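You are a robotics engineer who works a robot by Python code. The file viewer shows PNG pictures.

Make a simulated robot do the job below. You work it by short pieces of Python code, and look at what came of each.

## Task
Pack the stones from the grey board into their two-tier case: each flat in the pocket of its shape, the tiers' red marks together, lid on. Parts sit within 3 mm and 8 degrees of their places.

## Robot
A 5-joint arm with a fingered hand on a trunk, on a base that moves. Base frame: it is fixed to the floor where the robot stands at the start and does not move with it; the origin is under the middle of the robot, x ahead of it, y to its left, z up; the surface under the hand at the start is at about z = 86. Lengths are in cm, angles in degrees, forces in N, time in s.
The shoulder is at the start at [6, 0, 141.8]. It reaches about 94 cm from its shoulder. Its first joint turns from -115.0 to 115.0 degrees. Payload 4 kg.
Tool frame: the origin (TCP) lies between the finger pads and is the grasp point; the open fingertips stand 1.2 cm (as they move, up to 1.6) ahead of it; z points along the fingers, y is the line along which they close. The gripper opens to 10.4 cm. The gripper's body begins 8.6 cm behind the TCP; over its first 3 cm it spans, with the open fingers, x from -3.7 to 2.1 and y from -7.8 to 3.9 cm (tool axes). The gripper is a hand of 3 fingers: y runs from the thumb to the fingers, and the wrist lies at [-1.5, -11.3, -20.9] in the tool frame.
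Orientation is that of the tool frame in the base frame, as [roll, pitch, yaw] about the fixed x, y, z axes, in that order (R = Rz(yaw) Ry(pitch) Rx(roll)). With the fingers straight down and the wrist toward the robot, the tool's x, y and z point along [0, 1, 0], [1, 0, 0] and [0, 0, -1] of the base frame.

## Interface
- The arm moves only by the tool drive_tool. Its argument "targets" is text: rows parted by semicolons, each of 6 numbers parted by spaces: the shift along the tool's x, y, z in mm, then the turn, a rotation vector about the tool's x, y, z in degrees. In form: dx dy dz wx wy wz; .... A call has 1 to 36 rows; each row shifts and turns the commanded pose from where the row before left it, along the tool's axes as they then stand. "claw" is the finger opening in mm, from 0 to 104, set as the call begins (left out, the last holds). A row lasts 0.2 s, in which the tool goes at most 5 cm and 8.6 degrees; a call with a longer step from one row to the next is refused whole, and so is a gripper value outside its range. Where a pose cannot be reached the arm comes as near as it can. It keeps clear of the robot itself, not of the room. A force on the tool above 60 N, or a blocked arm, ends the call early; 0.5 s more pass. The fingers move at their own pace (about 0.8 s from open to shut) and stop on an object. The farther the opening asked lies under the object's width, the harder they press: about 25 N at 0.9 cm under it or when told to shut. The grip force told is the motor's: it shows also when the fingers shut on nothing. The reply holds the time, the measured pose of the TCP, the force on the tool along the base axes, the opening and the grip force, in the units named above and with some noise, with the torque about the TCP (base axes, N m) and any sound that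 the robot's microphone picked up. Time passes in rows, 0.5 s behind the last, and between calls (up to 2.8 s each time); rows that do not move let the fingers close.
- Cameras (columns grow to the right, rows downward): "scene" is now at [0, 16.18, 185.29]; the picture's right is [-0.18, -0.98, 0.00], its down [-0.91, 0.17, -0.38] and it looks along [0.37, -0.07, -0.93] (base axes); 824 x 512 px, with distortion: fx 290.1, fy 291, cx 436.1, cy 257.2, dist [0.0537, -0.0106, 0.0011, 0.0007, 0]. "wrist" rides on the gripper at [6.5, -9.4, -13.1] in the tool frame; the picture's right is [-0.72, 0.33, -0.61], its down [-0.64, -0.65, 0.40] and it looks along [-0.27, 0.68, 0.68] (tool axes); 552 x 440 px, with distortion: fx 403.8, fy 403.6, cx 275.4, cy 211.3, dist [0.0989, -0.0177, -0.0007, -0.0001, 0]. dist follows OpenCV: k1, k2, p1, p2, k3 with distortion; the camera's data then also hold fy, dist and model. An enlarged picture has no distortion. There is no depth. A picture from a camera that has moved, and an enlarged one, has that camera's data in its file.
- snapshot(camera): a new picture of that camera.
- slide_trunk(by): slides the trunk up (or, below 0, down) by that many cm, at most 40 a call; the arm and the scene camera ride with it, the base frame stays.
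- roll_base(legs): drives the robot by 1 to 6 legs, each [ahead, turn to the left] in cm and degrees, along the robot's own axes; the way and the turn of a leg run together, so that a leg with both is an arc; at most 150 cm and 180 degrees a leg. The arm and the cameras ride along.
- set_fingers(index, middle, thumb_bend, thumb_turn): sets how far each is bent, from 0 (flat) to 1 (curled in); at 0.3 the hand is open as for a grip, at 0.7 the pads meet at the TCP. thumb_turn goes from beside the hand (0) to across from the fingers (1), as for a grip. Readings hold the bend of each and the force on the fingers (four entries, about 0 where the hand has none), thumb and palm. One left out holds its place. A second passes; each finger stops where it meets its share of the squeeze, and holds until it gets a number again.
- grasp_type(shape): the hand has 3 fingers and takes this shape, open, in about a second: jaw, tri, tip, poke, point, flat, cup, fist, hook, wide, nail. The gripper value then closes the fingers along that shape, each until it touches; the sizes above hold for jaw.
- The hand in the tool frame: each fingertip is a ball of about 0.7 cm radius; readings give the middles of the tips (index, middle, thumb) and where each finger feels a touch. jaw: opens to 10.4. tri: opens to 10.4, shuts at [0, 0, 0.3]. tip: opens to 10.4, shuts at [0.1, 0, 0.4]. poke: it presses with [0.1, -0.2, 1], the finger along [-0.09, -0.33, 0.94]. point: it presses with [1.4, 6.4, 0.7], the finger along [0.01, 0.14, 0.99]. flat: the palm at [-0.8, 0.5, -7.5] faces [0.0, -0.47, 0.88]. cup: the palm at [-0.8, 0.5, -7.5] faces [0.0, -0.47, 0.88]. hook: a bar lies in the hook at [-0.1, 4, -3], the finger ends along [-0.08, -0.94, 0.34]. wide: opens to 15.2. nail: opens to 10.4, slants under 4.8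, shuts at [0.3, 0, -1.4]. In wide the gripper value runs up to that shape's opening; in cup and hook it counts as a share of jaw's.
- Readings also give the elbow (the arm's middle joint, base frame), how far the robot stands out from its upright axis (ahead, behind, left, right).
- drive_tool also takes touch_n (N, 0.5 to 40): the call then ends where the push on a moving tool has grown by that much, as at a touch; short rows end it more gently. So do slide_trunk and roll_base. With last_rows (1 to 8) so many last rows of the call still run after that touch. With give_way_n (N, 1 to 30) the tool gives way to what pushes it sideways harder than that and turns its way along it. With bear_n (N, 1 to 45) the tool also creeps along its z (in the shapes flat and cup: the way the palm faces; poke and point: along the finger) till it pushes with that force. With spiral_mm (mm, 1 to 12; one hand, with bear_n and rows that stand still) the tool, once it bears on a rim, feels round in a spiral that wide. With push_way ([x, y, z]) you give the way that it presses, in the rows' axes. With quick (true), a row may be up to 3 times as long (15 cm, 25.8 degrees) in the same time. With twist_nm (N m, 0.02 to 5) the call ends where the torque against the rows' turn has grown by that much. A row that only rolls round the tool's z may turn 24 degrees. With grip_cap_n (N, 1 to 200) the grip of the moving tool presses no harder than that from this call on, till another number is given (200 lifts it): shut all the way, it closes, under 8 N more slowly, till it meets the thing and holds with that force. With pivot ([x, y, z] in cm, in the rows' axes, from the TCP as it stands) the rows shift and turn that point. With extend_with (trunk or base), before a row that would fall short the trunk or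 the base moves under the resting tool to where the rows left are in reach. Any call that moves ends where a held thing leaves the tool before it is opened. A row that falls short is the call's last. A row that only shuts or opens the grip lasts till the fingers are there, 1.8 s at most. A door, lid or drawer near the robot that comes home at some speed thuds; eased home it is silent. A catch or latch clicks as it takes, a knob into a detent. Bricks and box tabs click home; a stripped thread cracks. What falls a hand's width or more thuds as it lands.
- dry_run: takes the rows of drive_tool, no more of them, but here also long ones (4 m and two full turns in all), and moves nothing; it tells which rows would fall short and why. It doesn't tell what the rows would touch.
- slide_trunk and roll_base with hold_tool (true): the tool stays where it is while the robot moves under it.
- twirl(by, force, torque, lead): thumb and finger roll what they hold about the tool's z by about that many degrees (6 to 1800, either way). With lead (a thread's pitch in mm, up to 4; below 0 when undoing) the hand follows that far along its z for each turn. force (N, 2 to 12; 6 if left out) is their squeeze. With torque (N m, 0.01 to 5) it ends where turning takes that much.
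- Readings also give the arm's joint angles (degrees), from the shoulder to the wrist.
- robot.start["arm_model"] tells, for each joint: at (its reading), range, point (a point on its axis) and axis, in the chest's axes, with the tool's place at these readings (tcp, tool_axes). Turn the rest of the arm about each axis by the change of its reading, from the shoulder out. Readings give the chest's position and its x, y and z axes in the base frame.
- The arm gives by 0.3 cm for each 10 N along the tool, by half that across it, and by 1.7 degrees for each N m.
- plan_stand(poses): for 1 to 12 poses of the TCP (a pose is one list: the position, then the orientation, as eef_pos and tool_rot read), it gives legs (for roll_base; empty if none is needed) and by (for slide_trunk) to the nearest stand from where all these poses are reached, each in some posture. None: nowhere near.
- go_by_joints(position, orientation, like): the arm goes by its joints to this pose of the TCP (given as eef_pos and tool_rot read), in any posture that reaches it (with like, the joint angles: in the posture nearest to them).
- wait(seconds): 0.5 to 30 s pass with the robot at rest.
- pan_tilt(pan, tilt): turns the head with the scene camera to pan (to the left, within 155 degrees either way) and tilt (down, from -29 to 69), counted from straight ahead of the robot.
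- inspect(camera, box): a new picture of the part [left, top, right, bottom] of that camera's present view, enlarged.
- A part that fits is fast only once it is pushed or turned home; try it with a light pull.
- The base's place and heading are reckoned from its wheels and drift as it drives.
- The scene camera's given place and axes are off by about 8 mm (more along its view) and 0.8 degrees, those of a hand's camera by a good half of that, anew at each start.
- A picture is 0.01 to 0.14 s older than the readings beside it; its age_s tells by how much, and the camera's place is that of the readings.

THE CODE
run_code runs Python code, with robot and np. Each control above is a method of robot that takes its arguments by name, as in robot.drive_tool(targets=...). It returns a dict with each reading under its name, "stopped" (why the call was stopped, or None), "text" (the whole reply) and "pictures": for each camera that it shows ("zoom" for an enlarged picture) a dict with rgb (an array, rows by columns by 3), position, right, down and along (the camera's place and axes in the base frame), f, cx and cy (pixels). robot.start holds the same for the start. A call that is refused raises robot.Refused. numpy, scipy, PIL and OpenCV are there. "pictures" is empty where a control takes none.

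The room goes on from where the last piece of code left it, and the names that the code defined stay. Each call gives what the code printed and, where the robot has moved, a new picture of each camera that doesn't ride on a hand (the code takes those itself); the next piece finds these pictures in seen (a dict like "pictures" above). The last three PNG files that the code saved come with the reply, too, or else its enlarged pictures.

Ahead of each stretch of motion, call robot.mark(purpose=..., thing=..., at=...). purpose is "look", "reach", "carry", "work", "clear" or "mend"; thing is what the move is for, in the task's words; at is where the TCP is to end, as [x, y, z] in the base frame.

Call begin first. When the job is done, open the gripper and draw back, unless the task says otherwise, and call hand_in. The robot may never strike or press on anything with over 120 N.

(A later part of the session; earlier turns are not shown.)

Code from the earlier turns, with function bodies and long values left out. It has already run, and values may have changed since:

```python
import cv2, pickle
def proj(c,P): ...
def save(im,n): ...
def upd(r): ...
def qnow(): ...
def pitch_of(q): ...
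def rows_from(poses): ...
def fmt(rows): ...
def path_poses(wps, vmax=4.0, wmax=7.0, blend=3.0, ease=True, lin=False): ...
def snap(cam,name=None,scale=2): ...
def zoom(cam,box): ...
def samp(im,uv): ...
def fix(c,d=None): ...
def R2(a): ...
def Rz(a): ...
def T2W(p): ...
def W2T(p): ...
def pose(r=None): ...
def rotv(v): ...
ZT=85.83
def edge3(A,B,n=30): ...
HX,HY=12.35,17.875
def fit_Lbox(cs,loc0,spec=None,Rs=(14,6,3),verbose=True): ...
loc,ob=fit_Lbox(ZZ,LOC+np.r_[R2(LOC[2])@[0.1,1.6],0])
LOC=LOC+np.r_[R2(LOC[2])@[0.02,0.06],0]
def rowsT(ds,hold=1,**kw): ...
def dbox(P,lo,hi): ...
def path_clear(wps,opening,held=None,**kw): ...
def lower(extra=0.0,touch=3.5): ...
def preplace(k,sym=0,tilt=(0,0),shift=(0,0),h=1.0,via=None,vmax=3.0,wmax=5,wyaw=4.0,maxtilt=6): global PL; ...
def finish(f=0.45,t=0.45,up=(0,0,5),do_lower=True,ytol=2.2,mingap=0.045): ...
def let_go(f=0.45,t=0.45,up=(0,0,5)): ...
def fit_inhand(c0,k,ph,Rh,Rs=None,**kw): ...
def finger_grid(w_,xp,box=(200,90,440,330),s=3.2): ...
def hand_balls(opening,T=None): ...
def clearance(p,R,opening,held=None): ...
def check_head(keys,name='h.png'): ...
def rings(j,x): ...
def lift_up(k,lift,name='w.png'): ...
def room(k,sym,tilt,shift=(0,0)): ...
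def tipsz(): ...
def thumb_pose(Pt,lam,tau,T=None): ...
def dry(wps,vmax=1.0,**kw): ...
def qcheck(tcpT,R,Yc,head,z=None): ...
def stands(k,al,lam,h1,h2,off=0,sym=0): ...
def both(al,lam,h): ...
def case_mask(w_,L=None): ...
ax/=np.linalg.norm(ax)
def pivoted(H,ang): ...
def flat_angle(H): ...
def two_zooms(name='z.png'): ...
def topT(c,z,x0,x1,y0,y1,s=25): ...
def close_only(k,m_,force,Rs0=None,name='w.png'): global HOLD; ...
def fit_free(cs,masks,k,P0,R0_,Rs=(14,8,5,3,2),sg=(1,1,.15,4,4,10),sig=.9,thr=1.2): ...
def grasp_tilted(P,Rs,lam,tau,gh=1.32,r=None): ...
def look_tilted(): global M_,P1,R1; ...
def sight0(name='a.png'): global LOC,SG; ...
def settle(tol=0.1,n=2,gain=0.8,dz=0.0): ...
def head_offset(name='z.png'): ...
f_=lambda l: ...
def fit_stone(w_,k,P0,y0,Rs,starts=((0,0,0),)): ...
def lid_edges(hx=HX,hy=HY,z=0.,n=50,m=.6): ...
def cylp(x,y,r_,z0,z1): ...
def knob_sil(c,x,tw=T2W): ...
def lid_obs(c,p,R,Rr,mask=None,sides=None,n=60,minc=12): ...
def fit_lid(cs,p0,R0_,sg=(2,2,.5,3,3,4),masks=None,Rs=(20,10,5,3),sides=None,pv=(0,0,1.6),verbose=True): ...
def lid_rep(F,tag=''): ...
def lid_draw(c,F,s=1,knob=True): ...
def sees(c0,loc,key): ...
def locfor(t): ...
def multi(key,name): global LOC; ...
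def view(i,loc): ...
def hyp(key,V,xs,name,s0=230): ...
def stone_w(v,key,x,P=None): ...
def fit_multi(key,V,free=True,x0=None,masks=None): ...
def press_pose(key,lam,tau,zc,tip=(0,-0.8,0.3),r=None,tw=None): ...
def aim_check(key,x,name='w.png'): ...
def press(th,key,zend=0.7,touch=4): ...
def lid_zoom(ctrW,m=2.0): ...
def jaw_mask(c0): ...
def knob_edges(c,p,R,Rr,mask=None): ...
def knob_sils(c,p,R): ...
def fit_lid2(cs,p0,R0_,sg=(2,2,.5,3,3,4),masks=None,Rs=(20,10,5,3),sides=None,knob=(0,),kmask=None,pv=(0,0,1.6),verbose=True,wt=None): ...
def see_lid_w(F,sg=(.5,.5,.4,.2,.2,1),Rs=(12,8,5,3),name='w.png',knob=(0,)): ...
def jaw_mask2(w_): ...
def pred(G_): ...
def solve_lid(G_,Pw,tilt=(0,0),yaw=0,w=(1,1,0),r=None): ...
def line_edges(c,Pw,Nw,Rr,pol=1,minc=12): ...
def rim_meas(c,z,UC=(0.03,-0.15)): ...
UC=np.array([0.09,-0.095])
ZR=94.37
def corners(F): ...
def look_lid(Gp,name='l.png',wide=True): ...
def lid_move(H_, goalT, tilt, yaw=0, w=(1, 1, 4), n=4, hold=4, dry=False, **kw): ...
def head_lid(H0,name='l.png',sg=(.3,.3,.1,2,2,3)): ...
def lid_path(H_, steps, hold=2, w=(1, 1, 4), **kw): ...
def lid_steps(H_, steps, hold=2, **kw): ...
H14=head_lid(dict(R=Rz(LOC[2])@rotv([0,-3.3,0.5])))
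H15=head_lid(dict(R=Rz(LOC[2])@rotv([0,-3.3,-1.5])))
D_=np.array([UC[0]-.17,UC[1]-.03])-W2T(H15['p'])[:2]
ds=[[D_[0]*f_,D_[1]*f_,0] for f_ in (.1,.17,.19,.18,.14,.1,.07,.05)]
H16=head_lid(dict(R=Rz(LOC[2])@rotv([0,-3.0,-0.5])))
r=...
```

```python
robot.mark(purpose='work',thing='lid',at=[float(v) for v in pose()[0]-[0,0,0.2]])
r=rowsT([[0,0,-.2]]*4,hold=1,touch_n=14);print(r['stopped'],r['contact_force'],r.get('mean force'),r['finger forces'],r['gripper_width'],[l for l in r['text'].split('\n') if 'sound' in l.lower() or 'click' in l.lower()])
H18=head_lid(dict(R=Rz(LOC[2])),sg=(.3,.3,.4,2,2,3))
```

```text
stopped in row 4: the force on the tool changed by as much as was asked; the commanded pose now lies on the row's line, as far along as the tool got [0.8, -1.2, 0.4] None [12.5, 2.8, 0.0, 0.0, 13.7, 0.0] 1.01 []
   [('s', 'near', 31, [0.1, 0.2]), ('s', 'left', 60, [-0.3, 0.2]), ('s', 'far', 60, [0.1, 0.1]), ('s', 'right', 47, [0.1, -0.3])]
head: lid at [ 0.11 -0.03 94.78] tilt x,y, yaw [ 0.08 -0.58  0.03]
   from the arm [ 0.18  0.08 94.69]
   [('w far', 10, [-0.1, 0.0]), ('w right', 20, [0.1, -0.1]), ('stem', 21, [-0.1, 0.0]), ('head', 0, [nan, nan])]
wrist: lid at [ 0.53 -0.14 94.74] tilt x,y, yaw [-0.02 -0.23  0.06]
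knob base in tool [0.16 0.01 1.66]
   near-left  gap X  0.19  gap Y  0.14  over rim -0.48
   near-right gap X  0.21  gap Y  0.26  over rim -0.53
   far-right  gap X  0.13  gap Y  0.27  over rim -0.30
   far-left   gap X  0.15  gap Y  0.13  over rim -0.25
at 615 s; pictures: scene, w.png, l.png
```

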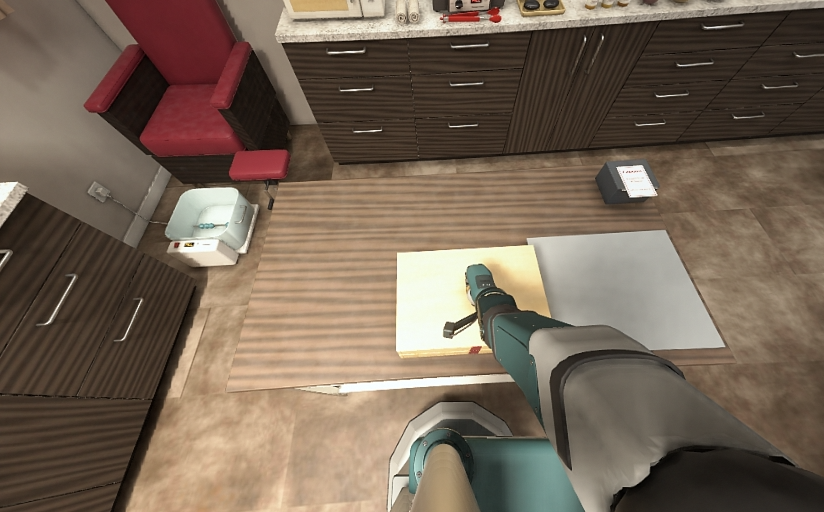

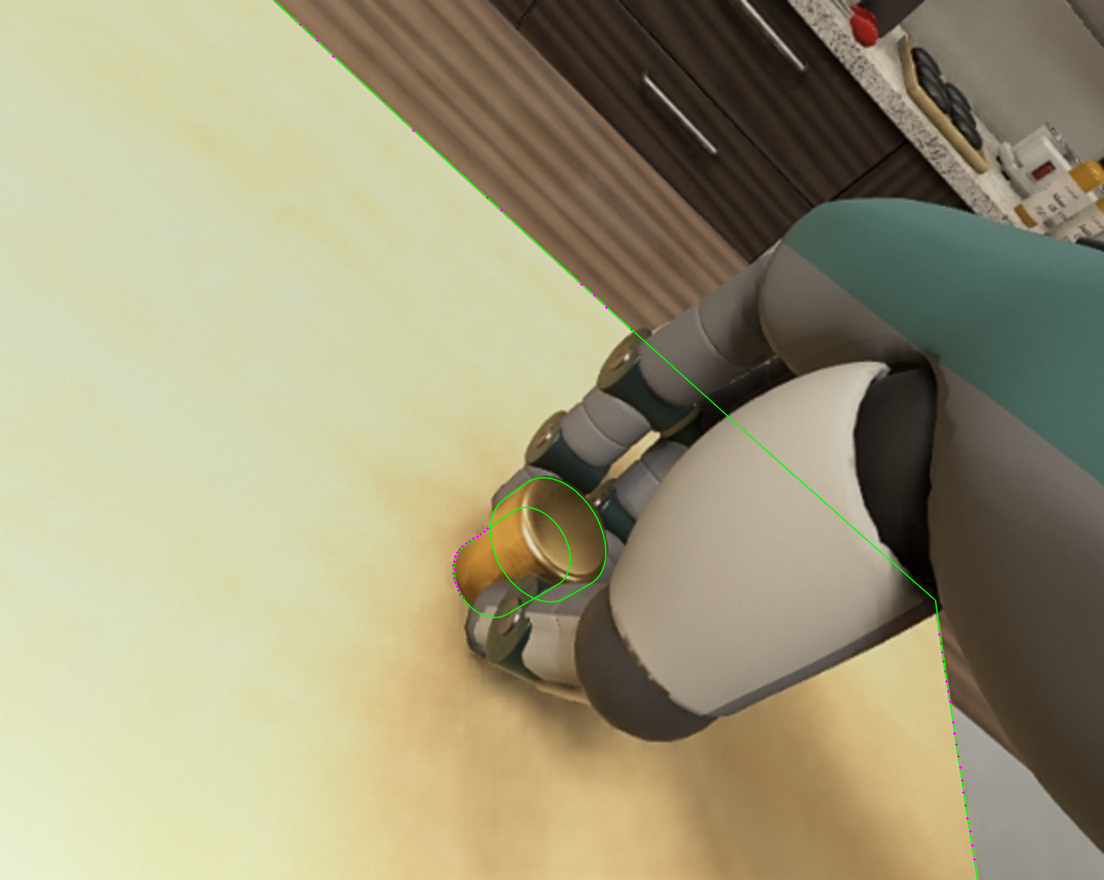

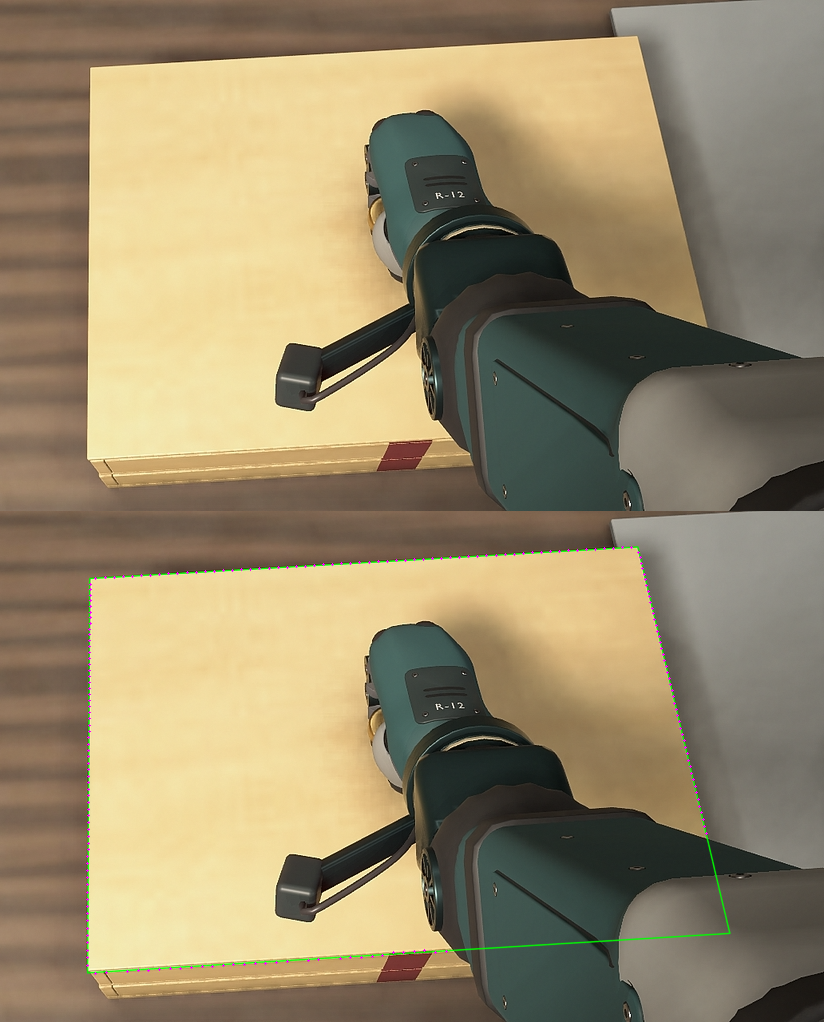

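```python
p,R=pose();q=qnow();pi_=pitch_of(q);end=T2W([-17,-27,106])
wps=[(p+[0,0,6.5],pi_,q[6]),(end,pi_+4,0.0)]
ps,qs,e=path_poses(wps,4.0,7,2.5);print(e,qs.min(0),qs.max(0),[np.round(W2T(a[0]),1).tolist() for a in ps[:5]])
assert e<0.05 and qs[:,3].max()<146
robot.mark(purpose='clear',thing='lid',at=[float(v) for v in end])
r=upd(robot.drive_tool(targets=fmt([np.zeros(6)]*4+rows_from(ps)),claw=70));print(r['stopped'],r['contact_force'],r['gripper_width'],r['finger forces'],W2T(pose()[0]),[l for l in r['text'].split('\n') if 'sound' in l.lower()])
c=lid_zoom(T2W([0,0,93]),3.0)
Hf=fit_lid([c],T2W([.09,-.05,94.75]),Rz(LOC[2]),sg=(.4,.4,.4,2,2,2),Rs=(5,3,2));lid_rep(Hf,'final');corners(Hf)
S=snap('scene');zs=[]
for P_ in ([-12.3,17.9,91],[-12.3,0,91],[-12.3,-17.9,91]):
    u,v=proj(fix(S),T2W(P_));zs.append(zoom('scene',[u-16,v-12,u+16,v+10]))
save(c['rgb'],'f1.png');save(np.hstack([cv2.resize(z_['rgb'],(550,int(550*z_['rgb'].shape[0]/z_['rgb'].shape[1]))) for z_ in zs]),'f2.png')
```

```text
7.118743170041503e-11 [-93.44  -1.28   0.   131.91   0.   -17.6    0.  ] [-52.94  22.2    0.   143.22   0.    -1.35   2.4 ] [[0.0, -0.3, 96.4], [0.0, -0.3, 98.3], [-0.1, -0.9, 102.0], [-0.9, -4.2, 103.2], [-2.2, -7.8, 103.6]]
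None [1.0, -0.8, 0.2] 7.04 [0.0, 0.0, 0.0, 0.1, 0.1, 0.0] [-16.87 -26.53 106.06] []
   [('s', 'near', 37, [-0.1, -0.2]), ('s', 'left', 60, [0.2, -0.1]), ('s', 'far', 60, [-0.1, -0.0]), ('s', 'right', 60, [-0.1, 0.2])]
final lid at [ 0.27 -0.03 94.71] tilt x,y, yaw [-0.18  0.31 -0.04]
   near-left  gap X  0.36  gap Y  0.13  over rim -0.45
   near-right gap X  0.34  gap Y  0.27  over rim -0.35
   far-right  gap X  0.00  gap Y  0.25  over rim -0.47
   far-left   gap X -0.02  gap Y  0.15  over rim -0.58
at 622 s; pictures: scene, f1.png, f2.png
```

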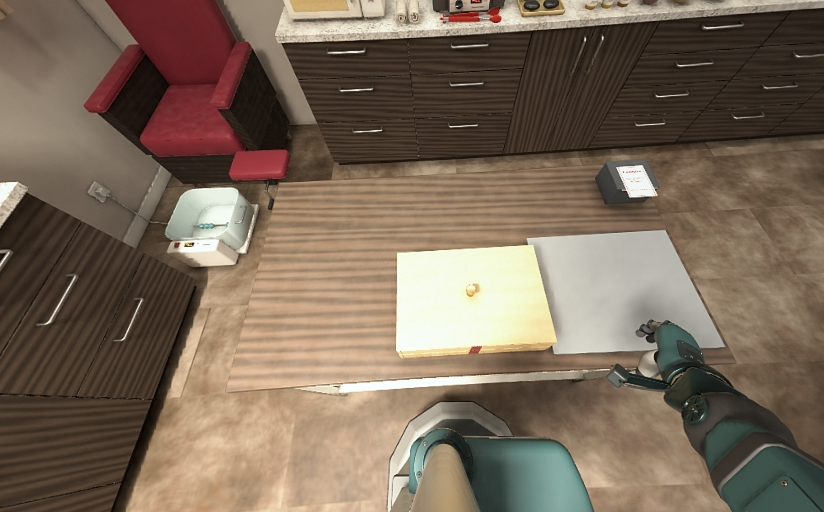

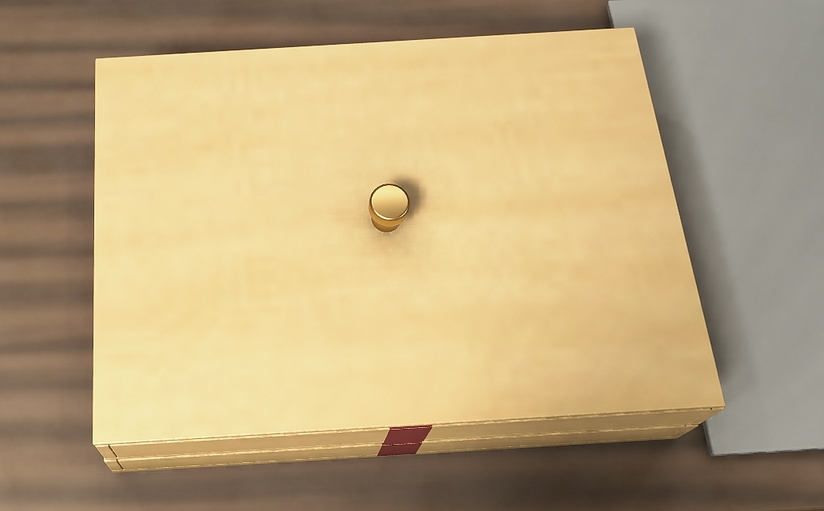

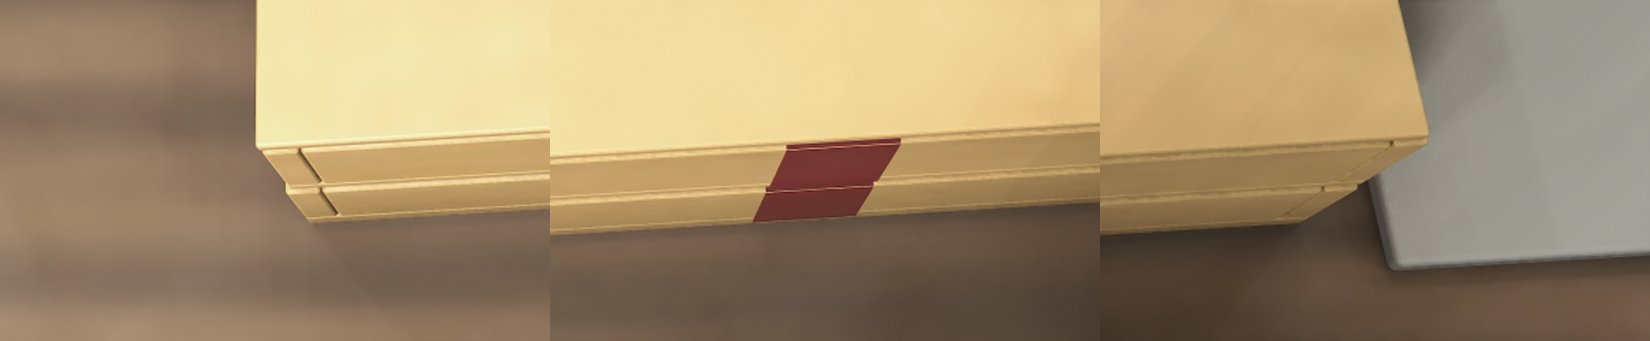

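```python
def grabs(P_,n=4,hw=12):
    ims=[]
    for _ in range(n):
        u,v=proj(fix(S),T2W(P_));c=fix(zoom('scene',[u-hw*1.6,v-hw,u+hw*1.6,v+hw]));ims.append(c['rgb'].astype(float))
    c=dict(c);c['rgb']=np.mean(ims,0).astype(np.uint8);return c
cM=grabs([-12.3,0,91],hw=11);cA=grabs([-12.3,17.9,91],hw=11)
print('cam',W2T(cM['position']),cM['f'])
im=cM['rgb'];save(np.vstack([im,cA['rgb']]),'f2.png')
import matplotlib;matplotlib.use('Agg');import matplotlib.pyplot as plt
fig,ax=plt.subplots(2,1,figsize=(13,8))
# profiles down the front, as X on the plane z=ZR (upper rim)
for a_,(c,Ys) in zip(ax,((cM,np.linspace(-.6,.6,9)),(cM,np.linspace(2.4,3.6,9)))):
    Xs=np.arange(-11.5,-14.4,-.01);cam=W2T(c['position']);pr=[]
    for y in Ys:
        yy=y+(cam[1]-y)*(Xs-Xs[0])/(cam[0]-Xs[0]);pr.append(samp(c['rgb'].astype(np.float32),proj(c,T2W(np.c_[Xs,yy,np.full(len(Xs),ZR)]))))
    pr=np.mean(pr,0)
    for j,col in enumerate('rgb'): a_.plot(Xs,pr[:,j],col)
    a_.set_xticks(np.arange(-14.4,-11.4,.1));a_.tick_params(axis='x',rotation=90);a_.grid()
fig.tight_layout();fig.savefig('p.png',dpi=90)
for nm,z in (('lid top',94.72),('U rim',ZR),('L rim',89.92+.12),('table',ZT+.12)): print(nm,'X=-12.35 appears at',round(cam[0]+(-12.35-cam[0])*(cam[2]-ZR)/(cam[2]-z),3),'scale',round((cam[2]-ZR)/(cam[2]-z),3))
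```

```text
cam [-24.28   8.43 161.59] 4635.2
Traceback (most recent call last):
  File "code269", line 9, in <module>
    import matplotlib;matplotlib.use('Agg');import matplotlib.pyplot as plt
    ^^^^^^^^^^^^^^^^^
ModuleNotFoundError: No module named 'matplotlib'
at 622 s; pictures: f2.png
```

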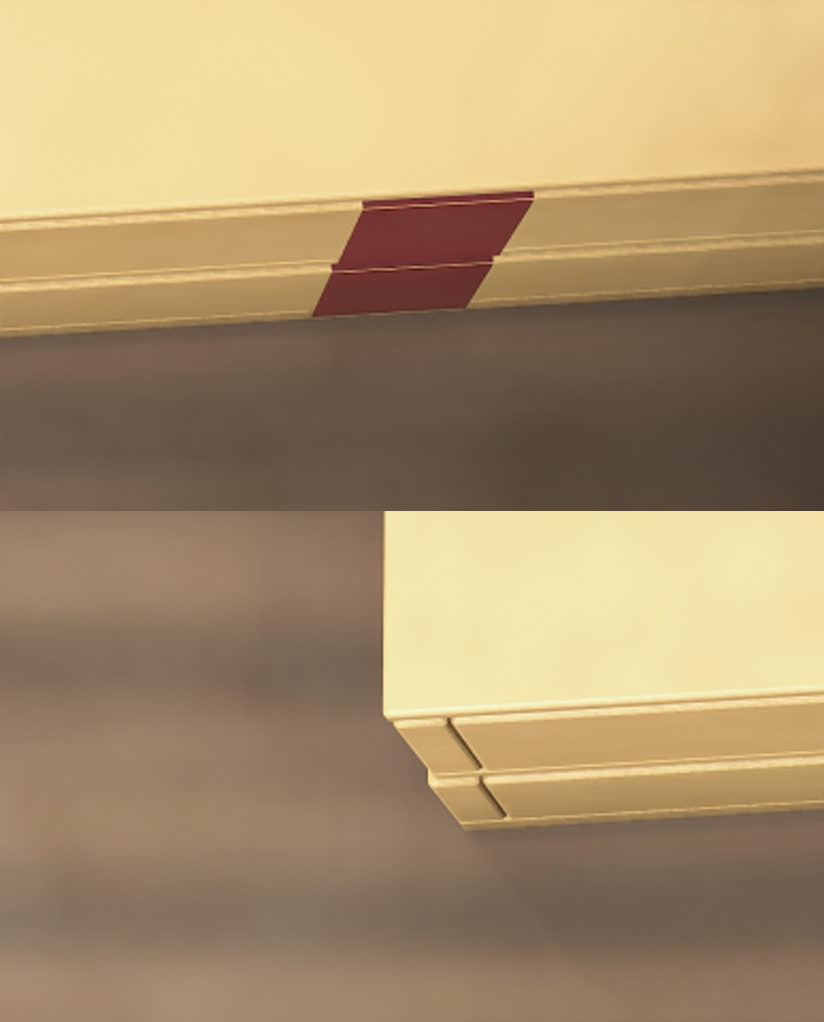

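```python
cam=W2T(cM['position']);Xs=np.arange(-11.8,-14.3,-.02)
def prof(c,Ys):
    pr=[]
    for y in Ys:
        yy=y+(cam[1]-y)*(Xs-Xs[0])/(cam[0]-Xs[0]);pr.append(samp(c['rgb'].astype(np.float32),proj(c,T2W(np.c_[Xs,yy,np.full(len(Xs),ZR)]))))
    return np.mean(pr,0)
a_=prof(cM,np.linspace(-.7,.5,13))[:,1];b_=prof(cM,np.linspace(2.4,3.6,13))[:,1]
print([(round(x,2),int(u),int(v)) for x,u,v in zip(Xs,a_,b_) if -12.4<x<-11.95 or -13.25<x<-12.85 or x<-13.6 and x>-13.95])
back=lambda Xa,z:cam[0]+(Xa-cam[0])*(cam[2]-z)/(cam[2]-ZR)
i1=np.argmax(np.where((Xs<-12.15)&(Xs>-12.4),a_,0));i2=np.argmax(np.where((Xs<-12.9)&(Xs>-13.25),a_,0));i0=np.argmin(np.where(Xs>-12.25,np.gradient(a_),0))
print('lid edge',Xs[i0].round(2),'U front',Xs[i1].round(2),'L front',back(Xs[i2],ZR-4.33).round(2))
ZZ=[lid_zoom(T2W([0,0,90]),3.0)]
loc,ob=fit_Lbox(ZZ,LOC,spec=[(edge3([-HX,HY-.6,ZT+.12],[-HX,-HY+.6,ZT+.12],70),[-1,0,0])],Rs=(6,3));print('L front edge shift',(R2(-LOC[2])@(loc-LOC)[:2])[0].round(2),(loc-LOC)[2].round(2))
```

```text
[(np.float64(-11.96), 214, 220), (np.float64(-11.98), 214, 220), (np.float64(-12.0), 216, 222), (np.float64(-12.02), 217, 224), (np.float64(-12.04), 216, 223), (np.float64(-12.06), 210, 218), (np.float64(-12.08), 197, 204), (np.float64(-12.1), 179, 182), (np.float64(-12.12), 160, 161), (np.float64(-12.14), 130, 162), (np.float64(-12.16), 76, 184), (np.float64(-12.18), 46, 198), (np.float64(-12.2), 49, 203), (np.float64(-12.22), 48, 205), (np.float64(-12.24), 83, 196), (np.float64(-12.26), 116, 177), (np.float64(-12.28), 67, 159), (np.float64(-12.3), 39, 155), (np.float64(-12.32), 51, 156), (np.float64(-12.34), 53, 156), (np.float64(-12.36), 53, 156), (np.float64(-12.38), 54, 156), (np.float64(-12.4), 54, 156), (np.float64(-12.86), 53, 158), (np.float64(-12.88),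 52, 157), (np.float64(-12.9), 52, 168), (np.float64(-12.92), 51, 181), (np.float64(-12.94), 50, 169), (np.float64(-12.96), 49, 155), (np.float64(-12.98), 49, 164), (np.float64(-13.0), 50, 179), (np.float64(-13.02), 50, 188), (np.float64(-13.04), 48, 198), (np.float64(-13.06), 51, 198), (np.float64(-13.08), 92, 184), (np.float64(-13.1), 95, 162), (np.float64(-13.12), 45, 149), (np.float64(-13.14), 42, 148), (np.float64(-13.16), 52, 147), (np.float64(-13.18), 51, 147), (np.float64(-13.2), 51, 146), (np.float64(-13.22), 51, 145), (np.float64(-13.24), 51, 145), (np.float64(-13.62), 51, 125), (np.float64(-13.64), 47, 120), (np.float64(-13.66), 57, 118), (np.float64(-13.68), 83, 107), (np.float64(-13.7), 87, 91), (np.float64(-13.72), 79, 86), (np.float64(-13.74), 78, 87), (np.float64(-13.76), 79, 88), (np.float64(-13.78), 80, 88), (np.float64(-13.8), 80, 88), (np.float64(-13.82), 80, 89), (np.float64(-13.84), 81, 90), (np.float64(-13.86), 82, 91), (np.float64(-13.88), 83, 93), (np.float64(-13.9), 84, 94), (np.float64(-13.92), 84, 94), (np.float64(-13.94), 85, 96)]
lid edge -12.14 U front -12.26 L front -12.38
Traceback (most recent call last):
  File "code270", line 13, in <module>
    loc,ob=fit_Lbox(ZZ,LOC,spec=[(edge3([-HX,HY-.6,ZT+.12],[-HX,-HY+.6,ZT+.12],70),[-1,0,0])],Rs=(6,3));print('L front edge shift',(R2(-LOC[2])@(loc-LOC)[:2])[0].round(2),(loc-LOC)[2].round(2))
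           ~~~~~~~~^^^^^^^^^^^^^^^^^^^^^^^^^^^^^^^^^^^^^^^^^^^^^^^^^^^^^^^^^^^^^^^^^^^^^^^^^^^^^^^^^^^^
  File "code114", line 25, in fit_Lbox
    loc=least_squares(lambda l:rob(f(l),max(Rr/5,.5)),loc).x
        ~~~~~~~~~~~~~^^^^^^^^^^^^^^^^^^^^^^^^^^^^^^^^^^^^^
  File "code114", line 25, in <lambda>
    loc=least_squares(lambda l:rob(f(l),max(Rr/5,.5)),loc).x
                                   ~^^^
  File "code114", line 24, in <lambda>
    f=lambda l:np.concatenate([((E-proj(c,tw(P,l)))*nr).sum(1) for c,P,nr,E,j in ob])
               ~~~~~~~~~~~~~~^^^^^^^^^^^^^^^^^^^^^^^^^^^^^^^^^^^^^^^^^^^^^^^^^^^^^^^^
ValueError: need at least one array to concatenate
at 622 s; pictures: 1295_zoom.png
```

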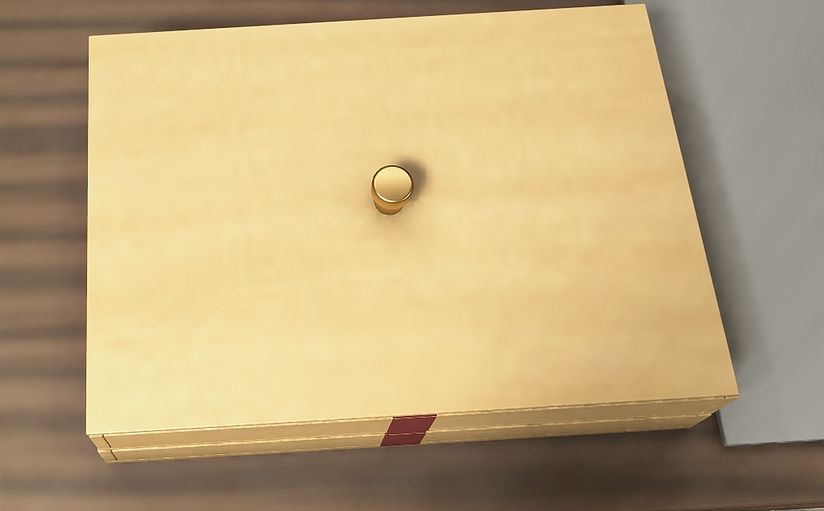

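Request:
hand_in()

```text
Handed in.
```

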